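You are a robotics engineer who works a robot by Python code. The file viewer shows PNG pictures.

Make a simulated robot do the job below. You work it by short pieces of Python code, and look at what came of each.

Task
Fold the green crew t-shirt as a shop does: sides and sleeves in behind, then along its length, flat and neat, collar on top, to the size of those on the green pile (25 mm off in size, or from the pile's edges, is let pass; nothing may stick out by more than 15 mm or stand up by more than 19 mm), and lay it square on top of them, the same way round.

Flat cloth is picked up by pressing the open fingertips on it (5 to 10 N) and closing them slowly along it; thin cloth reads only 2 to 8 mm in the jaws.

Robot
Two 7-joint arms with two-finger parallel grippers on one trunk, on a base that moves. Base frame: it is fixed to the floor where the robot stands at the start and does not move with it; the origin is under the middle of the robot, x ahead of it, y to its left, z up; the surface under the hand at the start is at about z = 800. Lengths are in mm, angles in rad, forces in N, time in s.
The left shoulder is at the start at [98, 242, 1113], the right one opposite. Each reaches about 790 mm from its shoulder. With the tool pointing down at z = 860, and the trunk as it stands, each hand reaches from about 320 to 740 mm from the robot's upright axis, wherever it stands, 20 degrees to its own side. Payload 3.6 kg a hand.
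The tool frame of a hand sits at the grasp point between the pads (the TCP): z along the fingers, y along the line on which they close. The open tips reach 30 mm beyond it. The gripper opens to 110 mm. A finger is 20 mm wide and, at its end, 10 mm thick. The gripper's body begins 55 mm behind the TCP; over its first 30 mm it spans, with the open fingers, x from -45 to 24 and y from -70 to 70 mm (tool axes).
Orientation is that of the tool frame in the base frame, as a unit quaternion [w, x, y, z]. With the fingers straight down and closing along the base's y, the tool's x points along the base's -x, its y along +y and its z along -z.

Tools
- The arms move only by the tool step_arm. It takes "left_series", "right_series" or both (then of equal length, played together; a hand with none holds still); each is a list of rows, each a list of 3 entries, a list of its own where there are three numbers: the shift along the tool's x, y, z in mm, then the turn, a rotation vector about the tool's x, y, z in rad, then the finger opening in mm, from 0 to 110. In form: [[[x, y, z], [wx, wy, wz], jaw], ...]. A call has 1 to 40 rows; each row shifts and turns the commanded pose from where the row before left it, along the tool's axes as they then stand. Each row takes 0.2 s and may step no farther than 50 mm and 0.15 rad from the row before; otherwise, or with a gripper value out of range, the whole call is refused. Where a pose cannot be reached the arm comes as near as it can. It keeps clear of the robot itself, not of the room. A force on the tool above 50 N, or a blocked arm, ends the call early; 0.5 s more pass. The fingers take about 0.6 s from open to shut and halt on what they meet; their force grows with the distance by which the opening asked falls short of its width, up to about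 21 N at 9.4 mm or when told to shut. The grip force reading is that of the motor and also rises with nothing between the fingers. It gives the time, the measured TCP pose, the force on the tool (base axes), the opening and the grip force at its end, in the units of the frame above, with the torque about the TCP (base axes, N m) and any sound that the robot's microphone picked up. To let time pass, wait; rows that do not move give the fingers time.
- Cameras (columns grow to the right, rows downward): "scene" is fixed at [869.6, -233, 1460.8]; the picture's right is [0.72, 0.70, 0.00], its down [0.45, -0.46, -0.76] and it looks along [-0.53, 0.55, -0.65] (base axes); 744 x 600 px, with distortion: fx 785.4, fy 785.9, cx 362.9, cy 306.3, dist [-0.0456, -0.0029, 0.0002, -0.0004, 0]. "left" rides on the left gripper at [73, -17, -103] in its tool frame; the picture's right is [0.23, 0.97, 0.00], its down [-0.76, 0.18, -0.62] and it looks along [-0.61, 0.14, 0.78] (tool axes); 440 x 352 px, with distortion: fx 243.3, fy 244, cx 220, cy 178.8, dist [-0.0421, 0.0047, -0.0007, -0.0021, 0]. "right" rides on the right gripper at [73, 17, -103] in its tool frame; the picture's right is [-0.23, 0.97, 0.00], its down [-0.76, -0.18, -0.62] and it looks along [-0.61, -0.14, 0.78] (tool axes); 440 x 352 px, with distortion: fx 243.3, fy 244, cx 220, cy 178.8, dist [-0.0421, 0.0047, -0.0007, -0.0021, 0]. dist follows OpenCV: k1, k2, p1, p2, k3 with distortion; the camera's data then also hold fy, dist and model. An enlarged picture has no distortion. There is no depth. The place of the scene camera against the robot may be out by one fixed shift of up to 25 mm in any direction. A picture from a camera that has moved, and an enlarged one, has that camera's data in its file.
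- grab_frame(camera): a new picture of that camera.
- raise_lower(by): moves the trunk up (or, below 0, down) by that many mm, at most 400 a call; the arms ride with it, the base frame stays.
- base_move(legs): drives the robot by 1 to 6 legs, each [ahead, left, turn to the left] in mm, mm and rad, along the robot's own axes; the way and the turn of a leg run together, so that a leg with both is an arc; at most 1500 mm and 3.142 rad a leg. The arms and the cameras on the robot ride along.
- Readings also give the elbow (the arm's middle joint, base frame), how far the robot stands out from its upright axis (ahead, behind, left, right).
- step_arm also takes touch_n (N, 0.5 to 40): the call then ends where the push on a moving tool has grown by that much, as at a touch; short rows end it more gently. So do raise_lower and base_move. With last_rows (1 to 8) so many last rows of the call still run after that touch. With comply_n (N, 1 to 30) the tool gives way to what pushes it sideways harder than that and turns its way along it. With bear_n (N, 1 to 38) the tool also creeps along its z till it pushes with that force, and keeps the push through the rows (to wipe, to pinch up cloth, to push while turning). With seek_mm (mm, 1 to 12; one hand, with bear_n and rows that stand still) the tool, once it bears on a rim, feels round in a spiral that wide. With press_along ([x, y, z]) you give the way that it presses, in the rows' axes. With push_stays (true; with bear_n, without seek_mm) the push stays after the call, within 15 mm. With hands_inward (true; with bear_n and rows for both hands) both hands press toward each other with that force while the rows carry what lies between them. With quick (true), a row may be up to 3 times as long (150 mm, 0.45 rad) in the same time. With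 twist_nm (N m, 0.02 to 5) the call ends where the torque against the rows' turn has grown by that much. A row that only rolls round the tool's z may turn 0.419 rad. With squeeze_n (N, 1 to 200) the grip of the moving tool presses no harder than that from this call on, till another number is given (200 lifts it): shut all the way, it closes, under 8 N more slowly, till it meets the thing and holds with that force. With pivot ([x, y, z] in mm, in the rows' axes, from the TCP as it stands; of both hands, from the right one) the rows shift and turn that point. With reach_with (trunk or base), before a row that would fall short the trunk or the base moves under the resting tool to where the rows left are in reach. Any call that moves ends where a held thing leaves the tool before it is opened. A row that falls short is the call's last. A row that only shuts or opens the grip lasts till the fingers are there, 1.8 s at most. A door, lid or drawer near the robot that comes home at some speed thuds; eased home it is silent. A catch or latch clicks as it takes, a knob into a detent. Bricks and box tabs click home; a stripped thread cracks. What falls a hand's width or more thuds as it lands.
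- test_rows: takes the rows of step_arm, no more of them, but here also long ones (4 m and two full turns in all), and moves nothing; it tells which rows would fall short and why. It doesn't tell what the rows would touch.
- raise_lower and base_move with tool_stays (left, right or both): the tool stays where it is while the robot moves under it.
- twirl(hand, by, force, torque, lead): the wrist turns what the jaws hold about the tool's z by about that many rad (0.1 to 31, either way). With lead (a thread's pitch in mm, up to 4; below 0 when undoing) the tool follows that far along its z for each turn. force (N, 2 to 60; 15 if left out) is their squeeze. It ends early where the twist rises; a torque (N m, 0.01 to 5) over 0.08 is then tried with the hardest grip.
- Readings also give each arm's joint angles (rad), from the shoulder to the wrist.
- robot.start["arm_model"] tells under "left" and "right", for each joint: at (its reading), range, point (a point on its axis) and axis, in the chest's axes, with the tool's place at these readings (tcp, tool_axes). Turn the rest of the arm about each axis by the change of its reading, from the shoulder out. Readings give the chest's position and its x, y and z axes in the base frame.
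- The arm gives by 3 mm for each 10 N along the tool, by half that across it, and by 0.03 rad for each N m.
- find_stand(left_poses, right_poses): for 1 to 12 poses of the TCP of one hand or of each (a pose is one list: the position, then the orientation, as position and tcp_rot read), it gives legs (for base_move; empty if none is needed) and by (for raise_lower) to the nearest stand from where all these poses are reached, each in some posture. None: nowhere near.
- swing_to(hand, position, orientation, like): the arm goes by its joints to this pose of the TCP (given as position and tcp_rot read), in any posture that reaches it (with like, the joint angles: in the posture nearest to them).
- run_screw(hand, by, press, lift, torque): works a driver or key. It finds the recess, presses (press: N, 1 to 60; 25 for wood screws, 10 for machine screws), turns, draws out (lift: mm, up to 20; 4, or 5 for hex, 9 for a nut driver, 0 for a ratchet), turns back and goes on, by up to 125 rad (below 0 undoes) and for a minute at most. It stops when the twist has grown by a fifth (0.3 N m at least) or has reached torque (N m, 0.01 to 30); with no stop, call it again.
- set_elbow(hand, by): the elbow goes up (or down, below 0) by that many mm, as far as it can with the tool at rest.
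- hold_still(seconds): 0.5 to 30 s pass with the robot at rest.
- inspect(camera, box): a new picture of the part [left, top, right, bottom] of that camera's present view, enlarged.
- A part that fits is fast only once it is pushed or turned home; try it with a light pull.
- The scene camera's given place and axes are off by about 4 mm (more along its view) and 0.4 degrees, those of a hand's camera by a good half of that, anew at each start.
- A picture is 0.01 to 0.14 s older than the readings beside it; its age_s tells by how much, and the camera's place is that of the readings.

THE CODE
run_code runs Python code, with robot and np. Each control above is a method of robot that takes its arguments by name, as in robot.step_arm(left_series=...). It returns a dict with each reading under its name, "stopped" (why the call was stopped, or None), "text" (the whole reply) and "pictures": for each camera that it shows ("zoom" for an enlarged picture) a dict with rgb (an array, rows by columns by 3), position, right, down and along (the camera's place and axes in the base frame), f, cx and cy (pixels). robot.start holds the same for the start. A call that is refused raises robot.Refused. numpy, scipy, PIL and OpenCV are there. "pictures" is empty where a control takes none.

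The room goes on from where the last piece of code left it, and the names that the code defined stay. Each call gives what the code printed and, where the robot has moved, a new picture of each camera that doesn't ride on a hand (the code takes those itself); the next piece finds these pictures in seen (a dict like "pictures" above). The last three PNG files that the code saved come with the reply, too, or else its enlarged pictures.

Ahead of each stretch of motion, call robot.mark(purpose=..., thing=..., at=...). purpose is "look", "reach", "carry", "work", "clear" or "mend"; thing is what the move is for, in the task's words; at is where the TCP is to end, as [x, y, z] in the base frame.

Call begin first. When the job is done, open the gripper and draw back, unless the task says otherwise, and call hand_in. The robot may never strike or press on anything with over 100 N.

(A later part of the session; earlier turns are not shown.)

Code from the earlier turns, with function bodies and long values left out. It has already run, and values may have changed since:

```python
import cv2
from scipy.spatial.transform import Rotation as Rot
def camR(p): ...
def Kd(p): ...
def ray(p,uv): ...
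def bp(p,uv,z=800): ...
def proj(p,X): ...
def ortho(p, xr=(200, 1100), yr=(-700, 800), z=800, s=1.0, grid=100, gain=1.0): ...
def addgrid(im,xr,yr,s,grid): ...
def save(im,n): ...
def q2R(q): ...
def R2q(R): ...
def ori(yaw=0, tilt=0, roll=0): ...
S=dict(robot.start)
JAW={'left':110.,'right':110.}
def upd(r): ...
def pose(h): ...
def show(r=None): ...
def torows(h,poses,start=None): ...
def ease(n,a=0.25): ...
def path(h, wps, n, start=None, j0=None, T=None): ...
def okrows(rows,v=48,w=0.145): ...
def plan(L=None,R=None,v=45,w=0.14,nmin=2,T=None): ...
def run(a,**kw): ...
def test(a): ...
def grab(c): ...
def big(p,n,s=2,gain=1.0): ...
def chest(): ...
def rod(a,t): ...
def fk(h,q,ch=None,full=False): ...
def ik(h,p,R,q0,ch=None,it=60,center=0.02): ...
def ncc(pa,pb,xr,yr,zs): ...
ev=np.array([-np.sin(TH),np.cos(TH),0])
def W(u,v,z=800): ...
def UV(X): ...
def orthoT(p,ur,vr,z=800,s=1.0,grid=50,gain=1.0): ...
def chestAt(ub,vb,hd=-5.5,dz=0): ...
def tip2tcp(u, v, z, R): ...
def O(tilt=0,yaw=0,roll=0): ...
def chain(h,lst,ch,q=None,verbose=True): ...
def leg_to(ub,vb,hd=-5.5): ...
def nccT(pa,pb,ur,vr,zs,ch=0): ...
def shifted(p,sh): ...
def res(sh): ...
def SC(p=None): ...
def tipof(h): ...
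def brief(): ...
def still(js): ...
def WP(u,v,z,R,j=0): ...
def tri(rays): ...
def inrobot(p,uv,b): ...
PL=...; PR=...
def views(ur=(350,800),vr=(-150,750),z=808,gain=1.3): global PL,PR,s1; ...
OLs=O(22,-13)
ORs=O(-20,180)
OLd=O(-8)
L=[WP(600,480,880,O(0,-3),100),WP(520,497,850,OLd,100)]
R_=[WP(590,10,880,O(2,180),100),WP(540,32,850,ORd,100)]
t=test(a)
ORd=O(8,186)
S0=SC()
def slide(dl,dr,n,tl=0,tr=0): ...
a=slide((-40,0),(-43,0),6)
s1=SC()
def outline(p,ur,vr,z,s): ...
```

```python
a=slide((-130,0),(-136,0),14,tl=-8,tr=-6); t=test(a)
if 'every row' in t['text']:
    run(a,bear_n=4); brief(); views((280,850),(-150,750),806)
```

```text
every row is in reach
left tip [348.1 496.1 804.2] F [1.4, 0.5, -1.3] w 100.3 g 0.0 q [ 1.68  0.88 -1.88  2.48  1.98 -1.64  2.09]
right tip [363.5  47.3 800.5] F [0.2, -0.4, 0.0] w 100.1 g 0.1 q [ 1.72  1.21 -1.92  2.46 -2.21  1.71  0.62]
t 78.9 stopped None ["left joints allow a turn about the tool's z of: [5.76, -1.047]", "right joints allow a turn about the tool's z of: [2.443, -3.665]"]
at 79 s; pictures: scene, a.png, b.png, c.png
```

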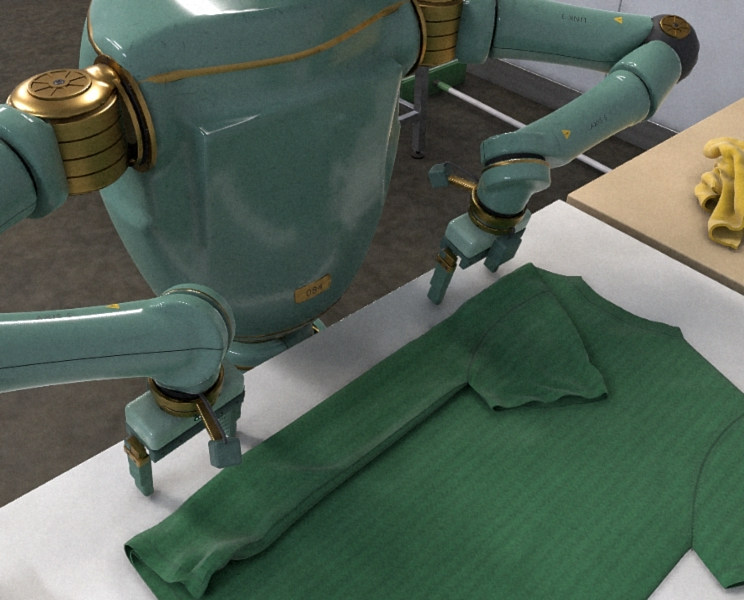

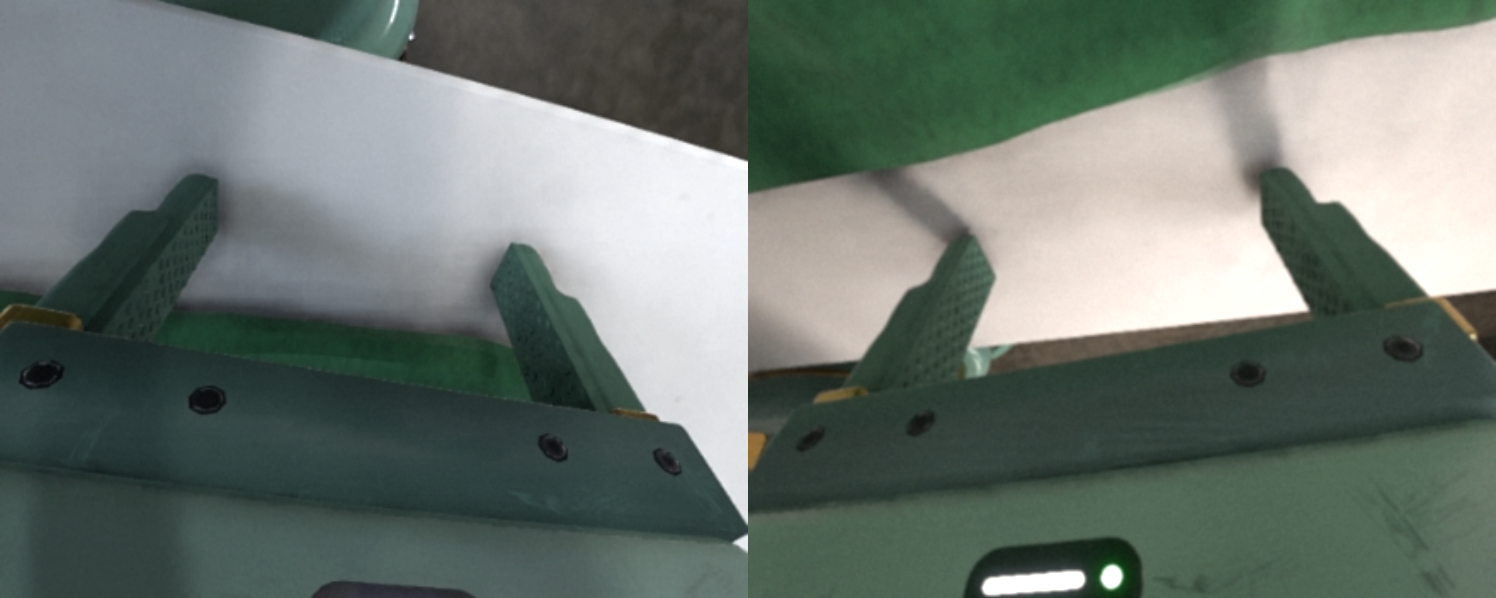

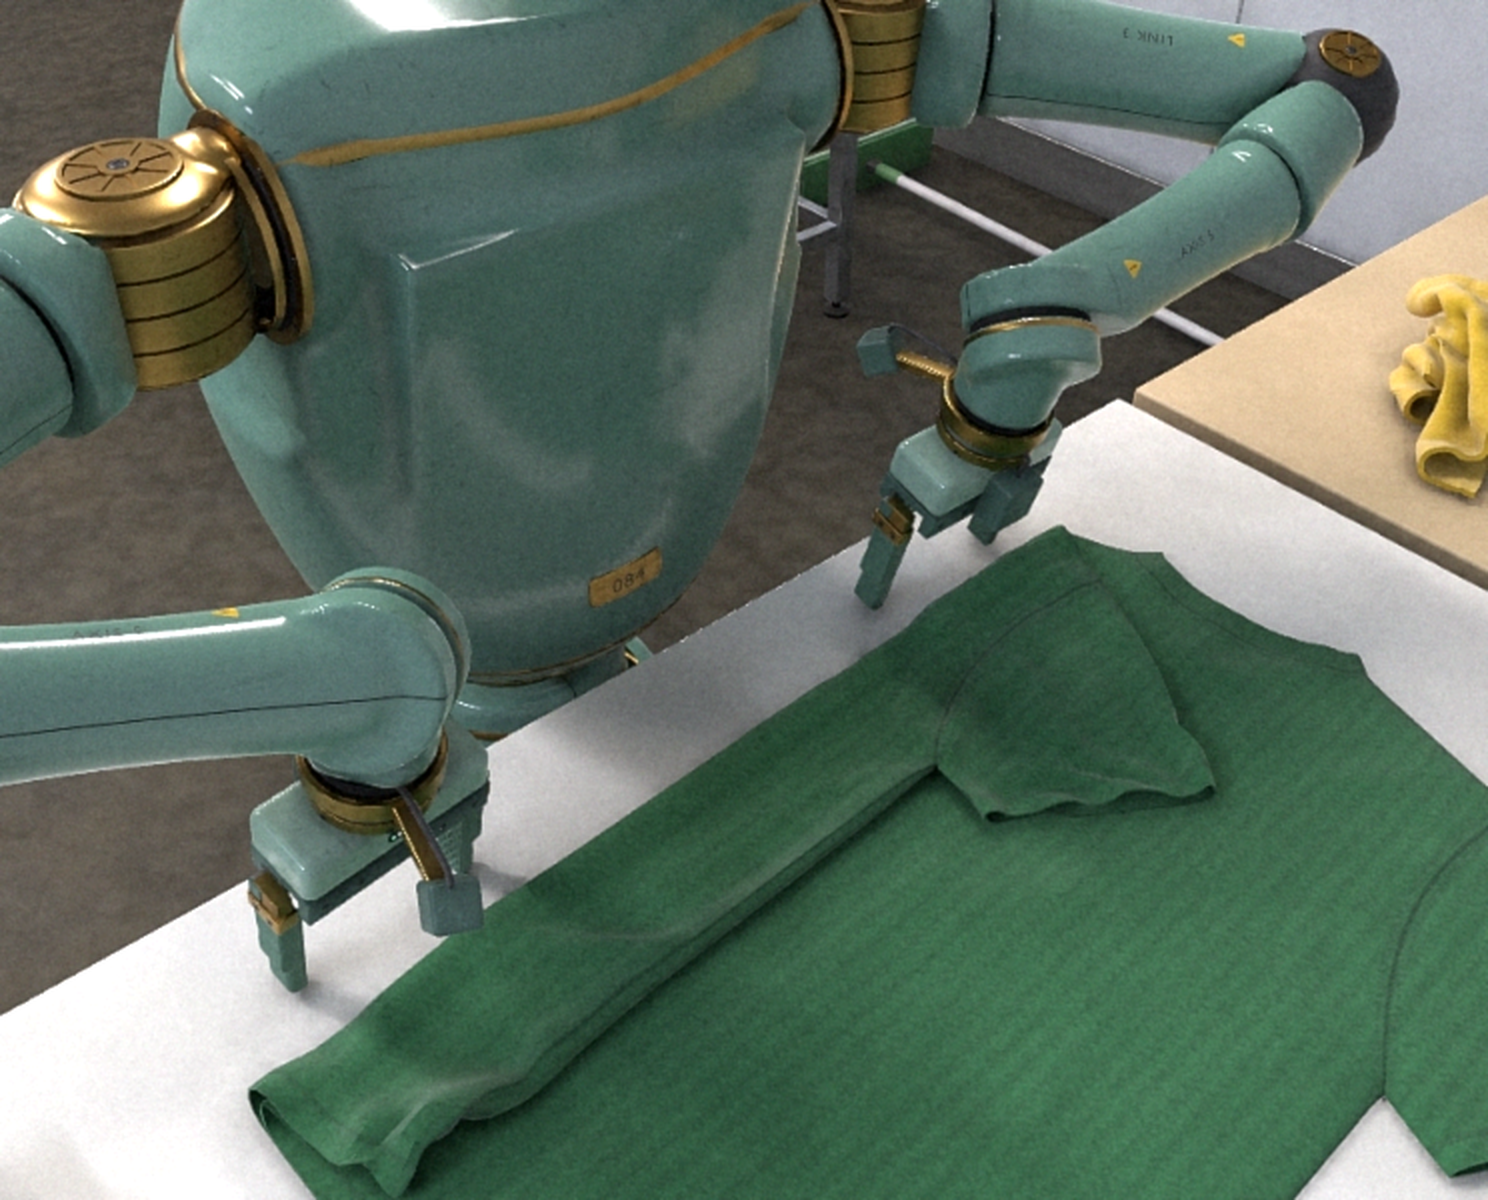

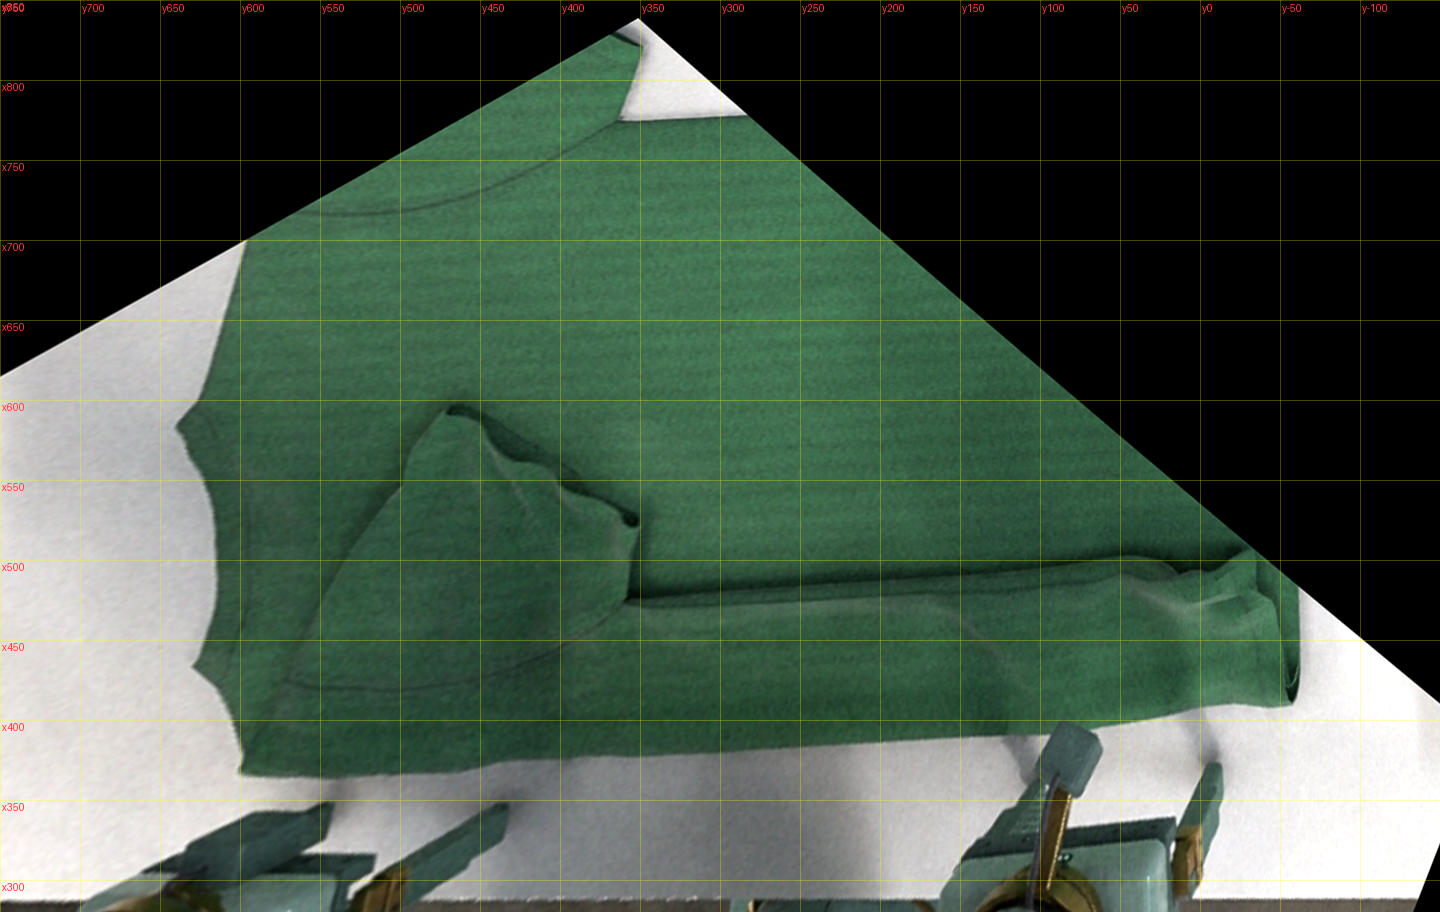

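```python
robot.mark(purpose='reach',thing='green t-shirt, far sleeve and hem corner',at=[float(x) for x in W(852,478,830)])
OLf=O(31,2); ORf=O(-16,227)
L=[WP(380,495,865,O(-8),90),WP(620,485,900,O(12),55),WP(862,478,845,OLf,36)]
R_=[WP(390,45,865,O(10,188),90),WP(590,5,900,O(-3,207),55),WP(764,-24,845,ORf,34)]
a=plan(L=L,R=R_,v=45,w=0.14,T=[0,0.8,3.2,5.8]); print(len(a['left_series'])); t=test(a)
if 'every row' in t['text']:
    run(a); brief(); views((280,850),(-150,750),806)
    save(np.hstack([orthoT(PL,(740,1000),(350,620),804,2.5,gain=1.4),orthoT(PR,(620,880),(-130,140),800,2.5,gain=1.4)]),'b.png')
```

```text
19
every row is in reach
left tip [863.  477.8 842.7] F [-0.8, -1.6, 2.5] w 36.2 g 0.0 q [ 1.64  0.14 -1.5   0.59  1.48 -1.18  0.91]
right tip [764.5 -23.  843.9] F [-0.4, 0.4, -0.3] w 35.0 g 0.1 q [ 1.73  0.63 -1.68  0.83 -1.75  1.44 -1.09]
t 83.2 stopped None ["left joints allow a turn about the tool's z of: [3.84, -2.094]", "right joints allow a turn about the tool's z of: [4.189, -1.92]"]
at 83 s; pictures: scene, a.png, c.png, b.png
```

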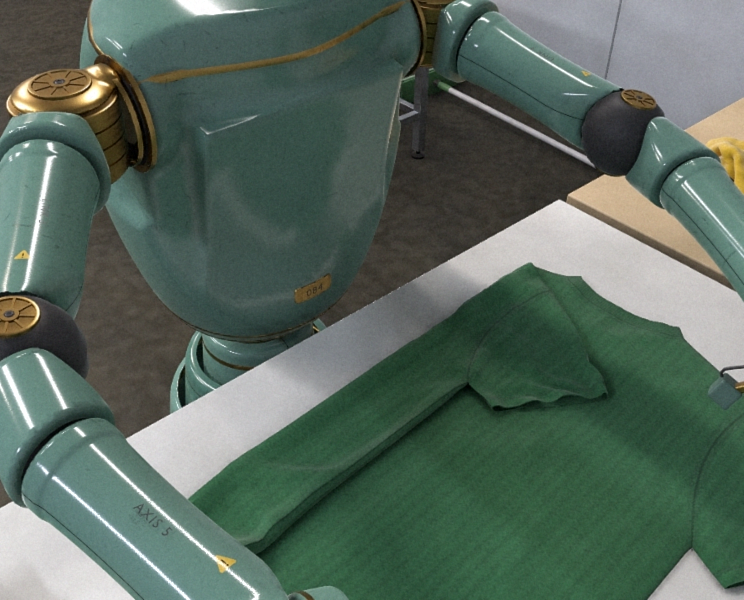

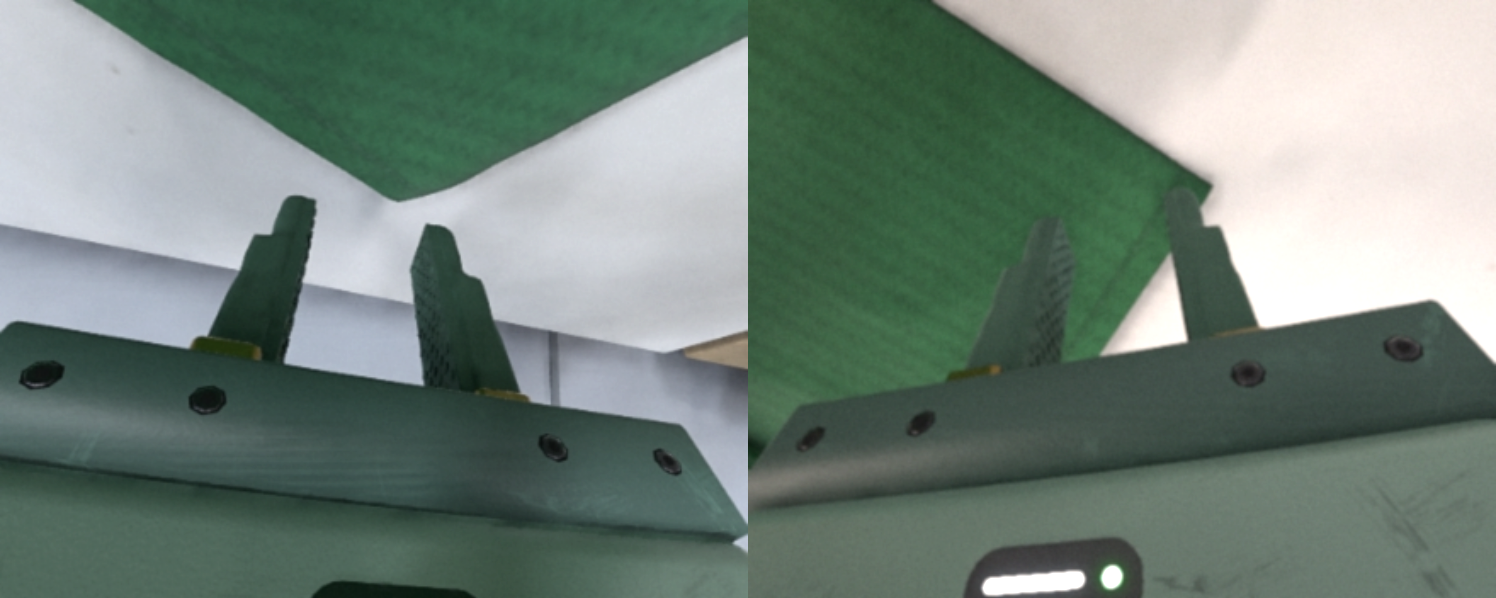

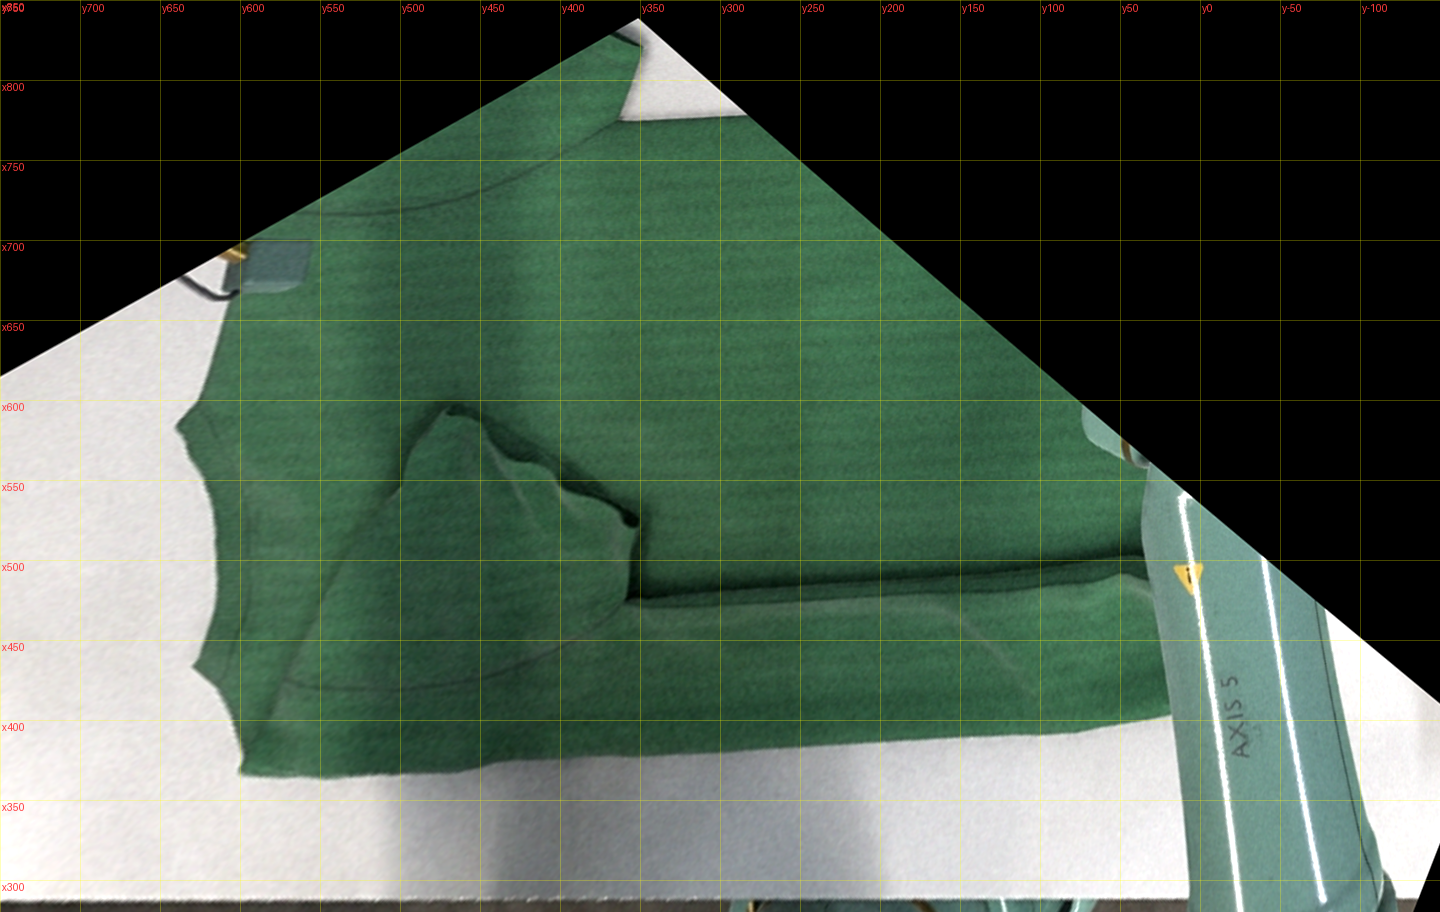

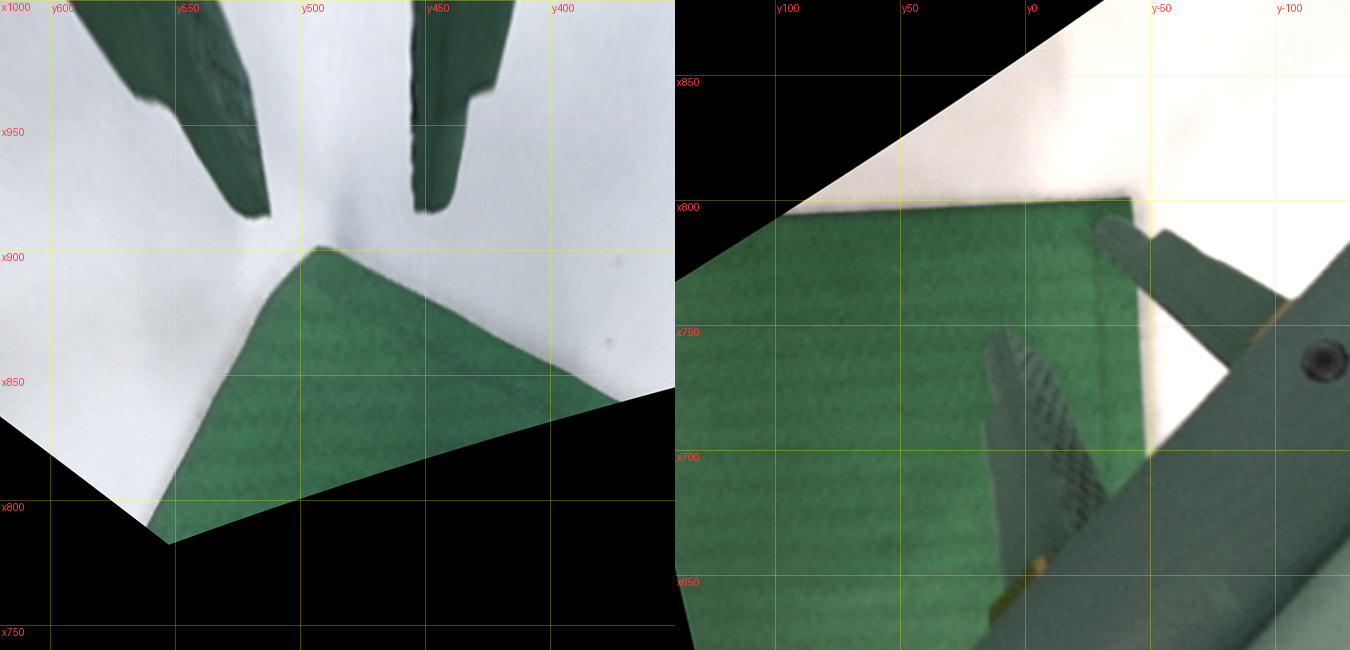

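```python
a=plan(L=[WP(866,482,810,OLf,36)],R=[WP(772,-22,805,ORf,34)],v=12); run(a); brief()
run(dict(left_series=still([36]*8),right_series=still([34]*8)),bear_n=8); brief()
save(np.clip(np.hstack([cv2.resize(grab(c)['rgb'],None,fx=1.7,fy=1.7) for c in ('left','right')])*1.3,0,255).astype(np.uint8),'a.png')
```

```text
left tip [866.3 481.2 810.6] F [-0.7, -1.6, 2.4] w 36.2 g 0.1 q [ 1.58  0.09 -1.48  0.46  1.45 -1.09  0.81]
right tip [772.  -22.7 804.5] F [0.0, 0.1, -0.1] w 35.0 g 0.0 q [ 1.65  0.56 -1.65  0.69 -1.72  1.38 -1.15]
t 84.5 stopped None ["left joints allow a turn about the tool's z of: [3.84, -2.094]", "right joints allow a turn about the tool's z of: [4.189, -1.745]"]
left tip [869.2 481.7 804.7] F [-1.3, -1.1, 4.0] w 36.2 g 0.2 q [ 1.58 -0.   -1.45  0.26  1.48 -1.03  0.67]
right tip [774.5 -20.  797.4] F [-0.3, -0.6, 6.8] w 34.1 g 0.1 q [ 1.63  0.53 -1.65  0.64 -1.71  1.37 -1.17]
t 86.4 stopped None ["left joints allow a turn about the tool's z of: [3.665, -2.443]", "right joints allow a turn about the tool's z of: [4.189, -1.745]"]
at 86 s; pictures: scene, a.png
```

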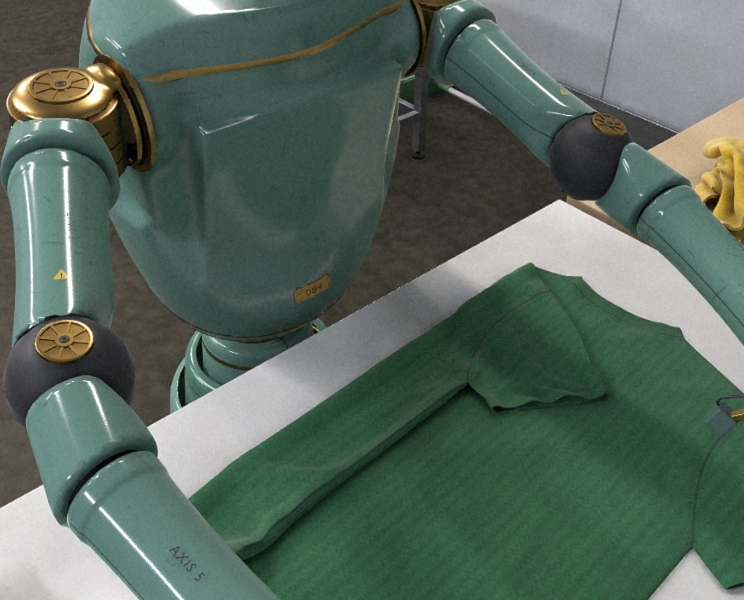

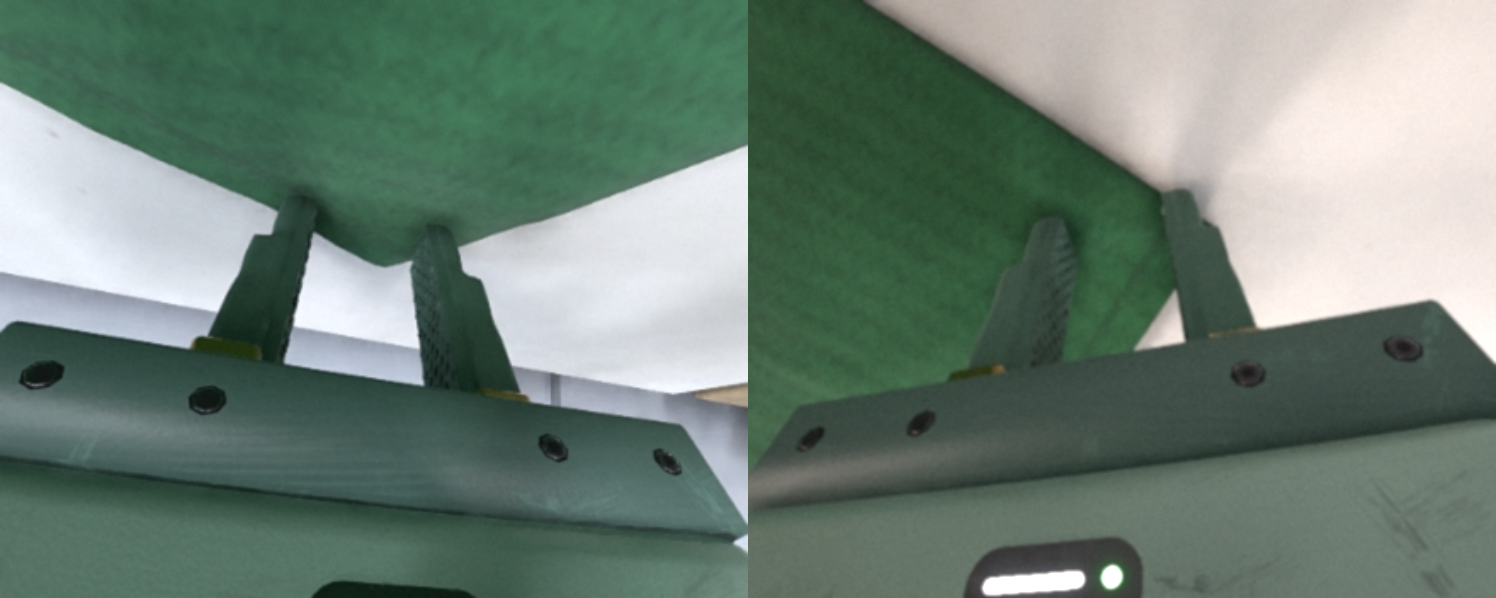

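```python
robot.mark(purpose='work',thing='green t-shirt, pinch far sleeve and hem corner',at=[float(x) for x in S['left_position']])
tp=tipof('left'); OLf=O(37,2)
l1=torows('left',path('left',[(tip2tcp(tp[0],tp[1],tp[2],OLf),OLf,36)],3))
run(dict(left_series=l1+still([36]*5),right_series=still([34]*8)),bear_n=9); brief()
jl=[33,30,27,24,21,18,15,12,8,4,0,0,0]; jr=[31,28,25,22,19,16,13,9,5,0,0,0,0]
prev=34; rr=[]
for j in jr:
    d=(max(prev,5)-max(j,5))/2; rr.append([[0,-float(d),0],[0,0,0],float(j)]); prev=j
print(UV(pose('right')[1].apply([0,-1,0])))
run(dict(left_series=still(jl),right_series=rr),bear_n=9); brief(); views((280,850),(-150,750),806)
```

```text
left tip [870.6 481.4 804.7] F [-0.9, -1.8, 10.0] w 36.2 g 0.0 q [ 1.56  0.17 -1.55  0.63  1.31 -0.97  0.96]
right tip [774.5 -20.  797.3] F [-1.0, 0.1, 9.6] w 34.1 g 0.1 q [ 1.63  0.53 -1.64  0.63 -1.71  1.37 -1.18]
t 88.1 stopped None ["left joints allow a turn about the tool's z of: [4.014, -2.094]", "right joints allow a turn about the tool's z of: [4.189, -1.745]"]
[-0.7  0.7  0. ]
left tip [871.2 481.5 804.8] F [-1.3, -1.8, 10.6] w 3.1 g 20.9 q [ 1.56  0.17 -1.55  0.63  1.3  -0.97  0.96]
right tip [764.5 -10.3 796.9] F [0.9, -1.5, 8.7] w 0.0 g 15.5 q [ 1.63  0.6  -1.65  0.79 -1.74  1.33 -1.06]
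t 91.3 stopped None ["left joints allow a turn about the tool's z of: [4.014, -2.094]", "right joints allow a turn about the tool's z of: [4.014, -1.92]"]
at 91 s; pictures: scene, a.png, b.png, c.png
```

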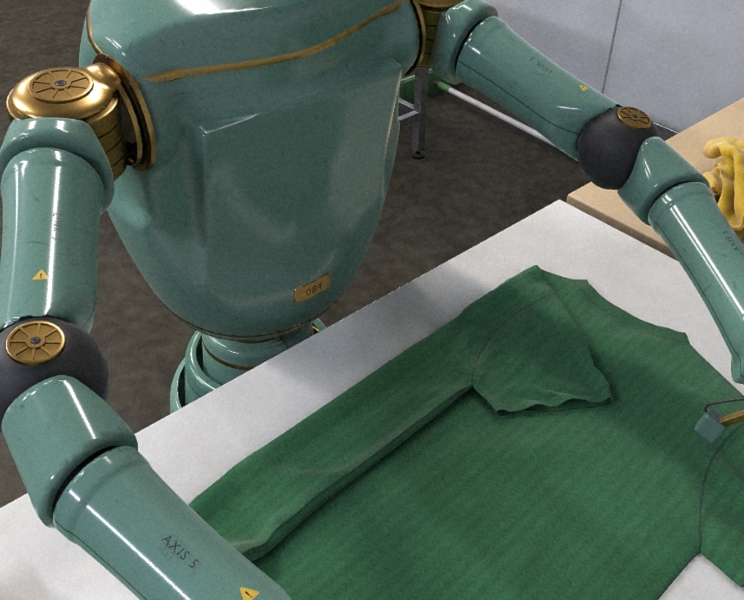

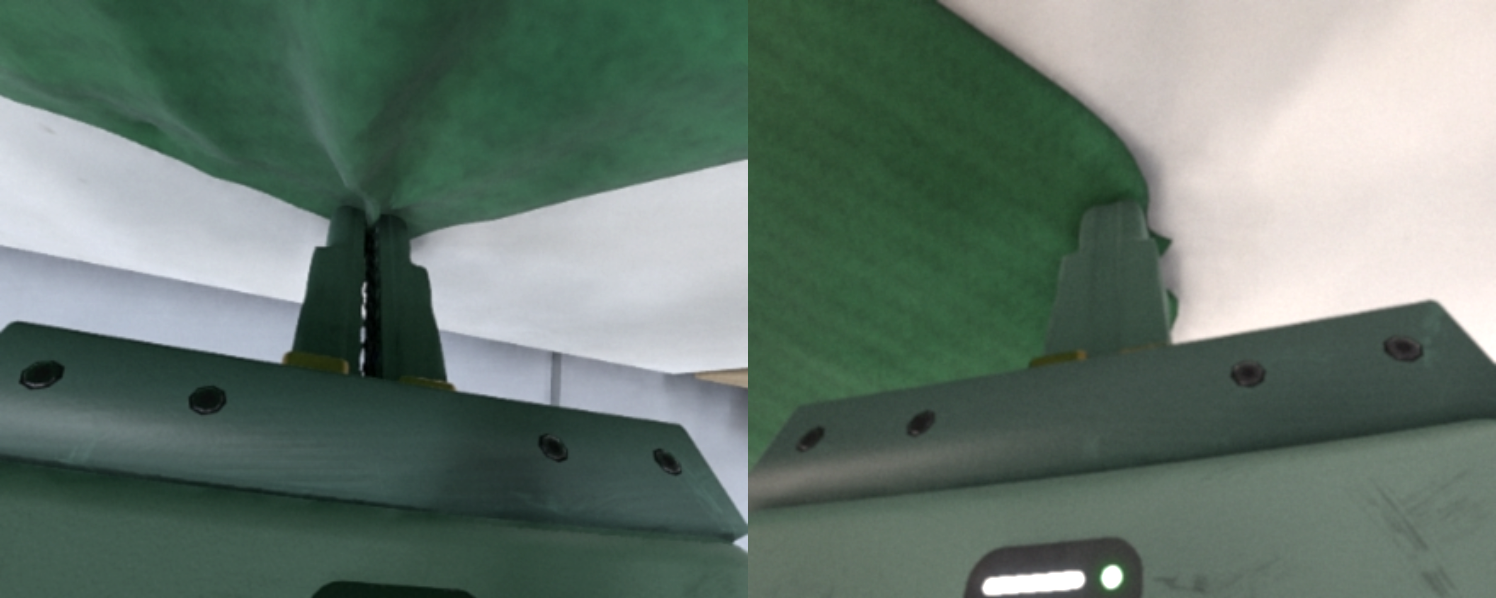

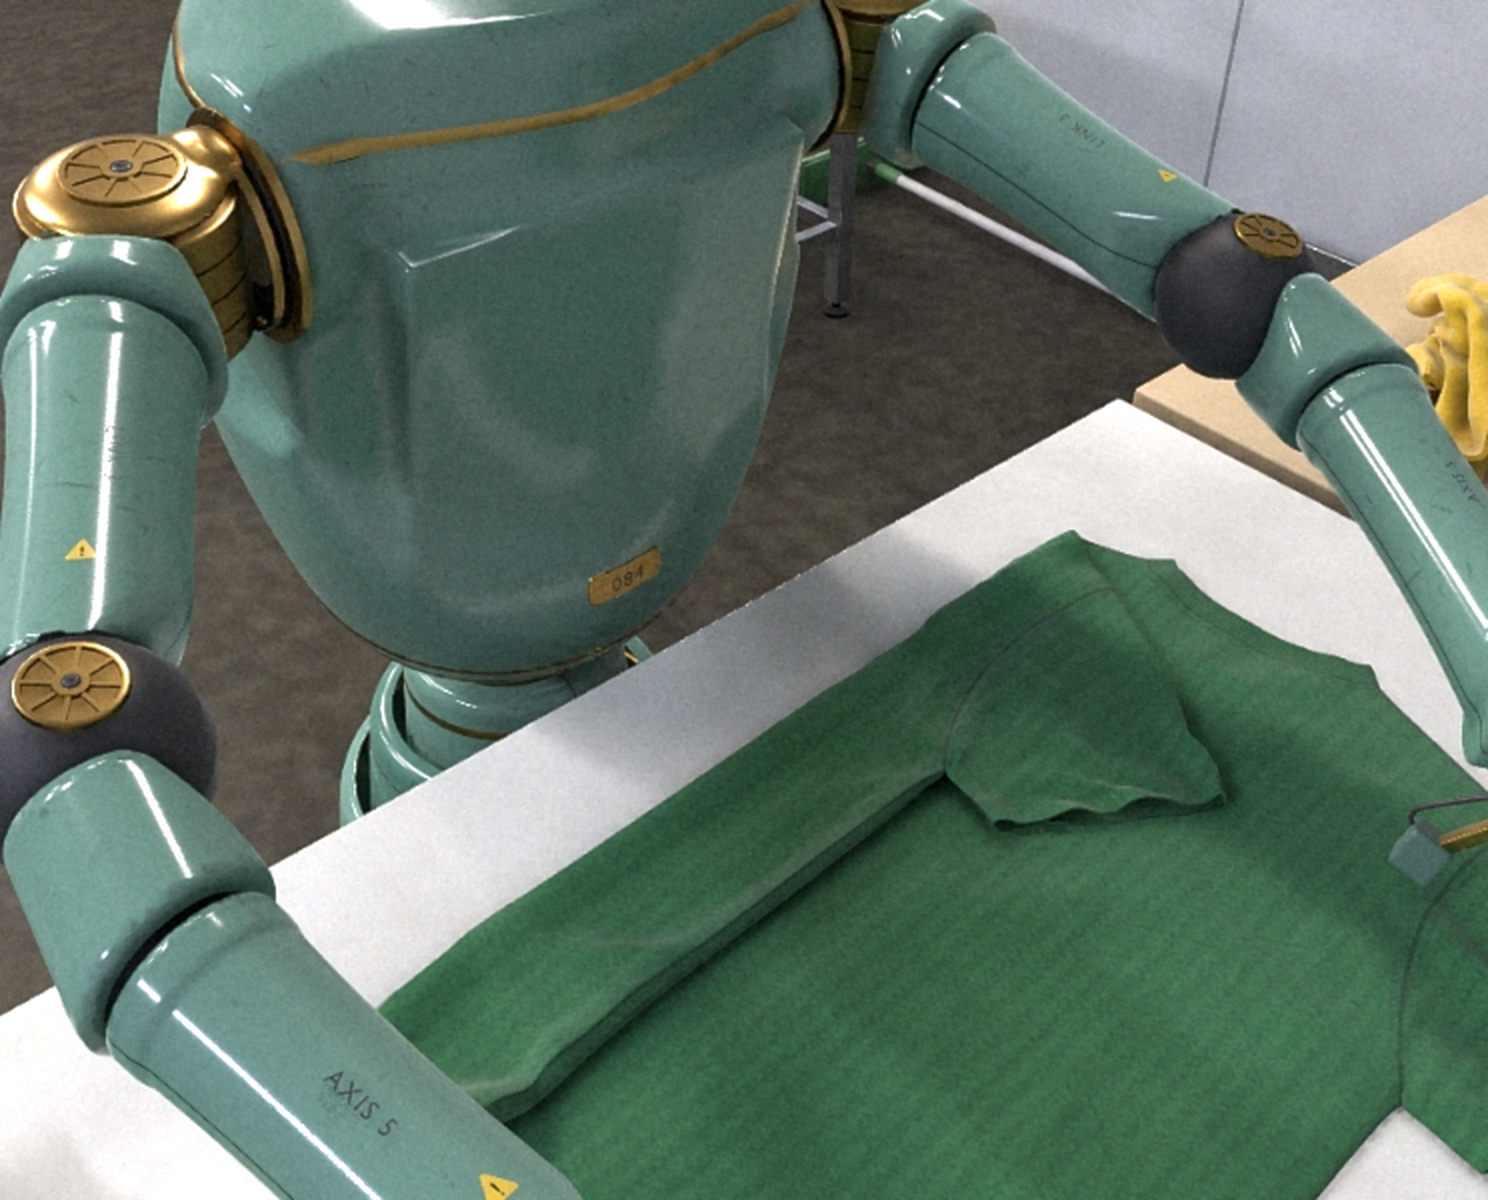

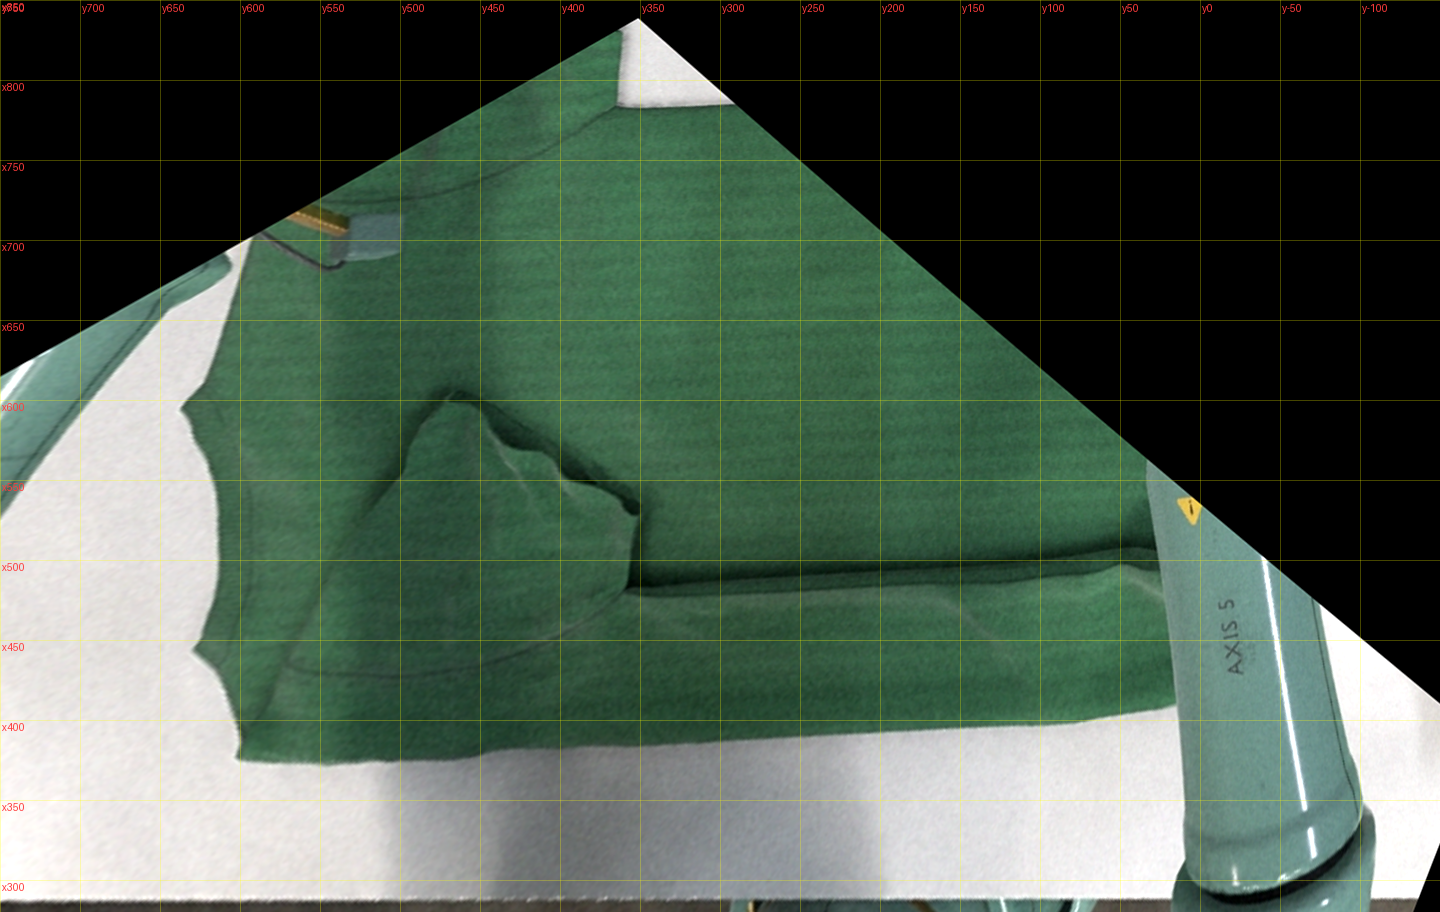

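```python
Zb0=robot.inspect(camera='right',box=[150,70,300,220])['pictures']['zoom']
robot.mark(purpose='work',thing='green t-shirt, fold far side in',at=[float(x) for x in W(520,468,880)])
a=plan(L=[WP(858,481,840,O(37,2))],R=[WP(757,-11,822,O(-16,229))],v=9); run(a); brief()
Zb=robot.inspect(camera='right',box=[150,70,300,220])['pictures']['zoom']
views((280,850),(-150,750),806)
save(np.clip(np.hstack([cv2.resize(p['rgb'],None,fx=2,fy=2) for p in (Zb0,Zb)])*1.5,0,255).astype(np.uint8),'c.png')
```

```text
left tip [858.9 481.4 836.8] F [-1.1, -1.9, 3.0] w 2.9 g 21.6 q [ 1.61  0.27 -1.54  0.86  1.31 -1.11  1.1 ]
right tip [757.  -10.3 816.8] F [0.1, -0.2, -0.1] w 0.0 g 15.2 q [ 1.68  0.65 -1.66  0.89 -1.75  1.37 -1.05]
t 93.0 stopped None ["left joints allow a turn about the tool's z of: [4.014, -1.92]", "right joints allow a turn about the tool's z of: [4.014, -1.92]"]
at 93 s; pictures: scene, a.png, b.png, c.png
```

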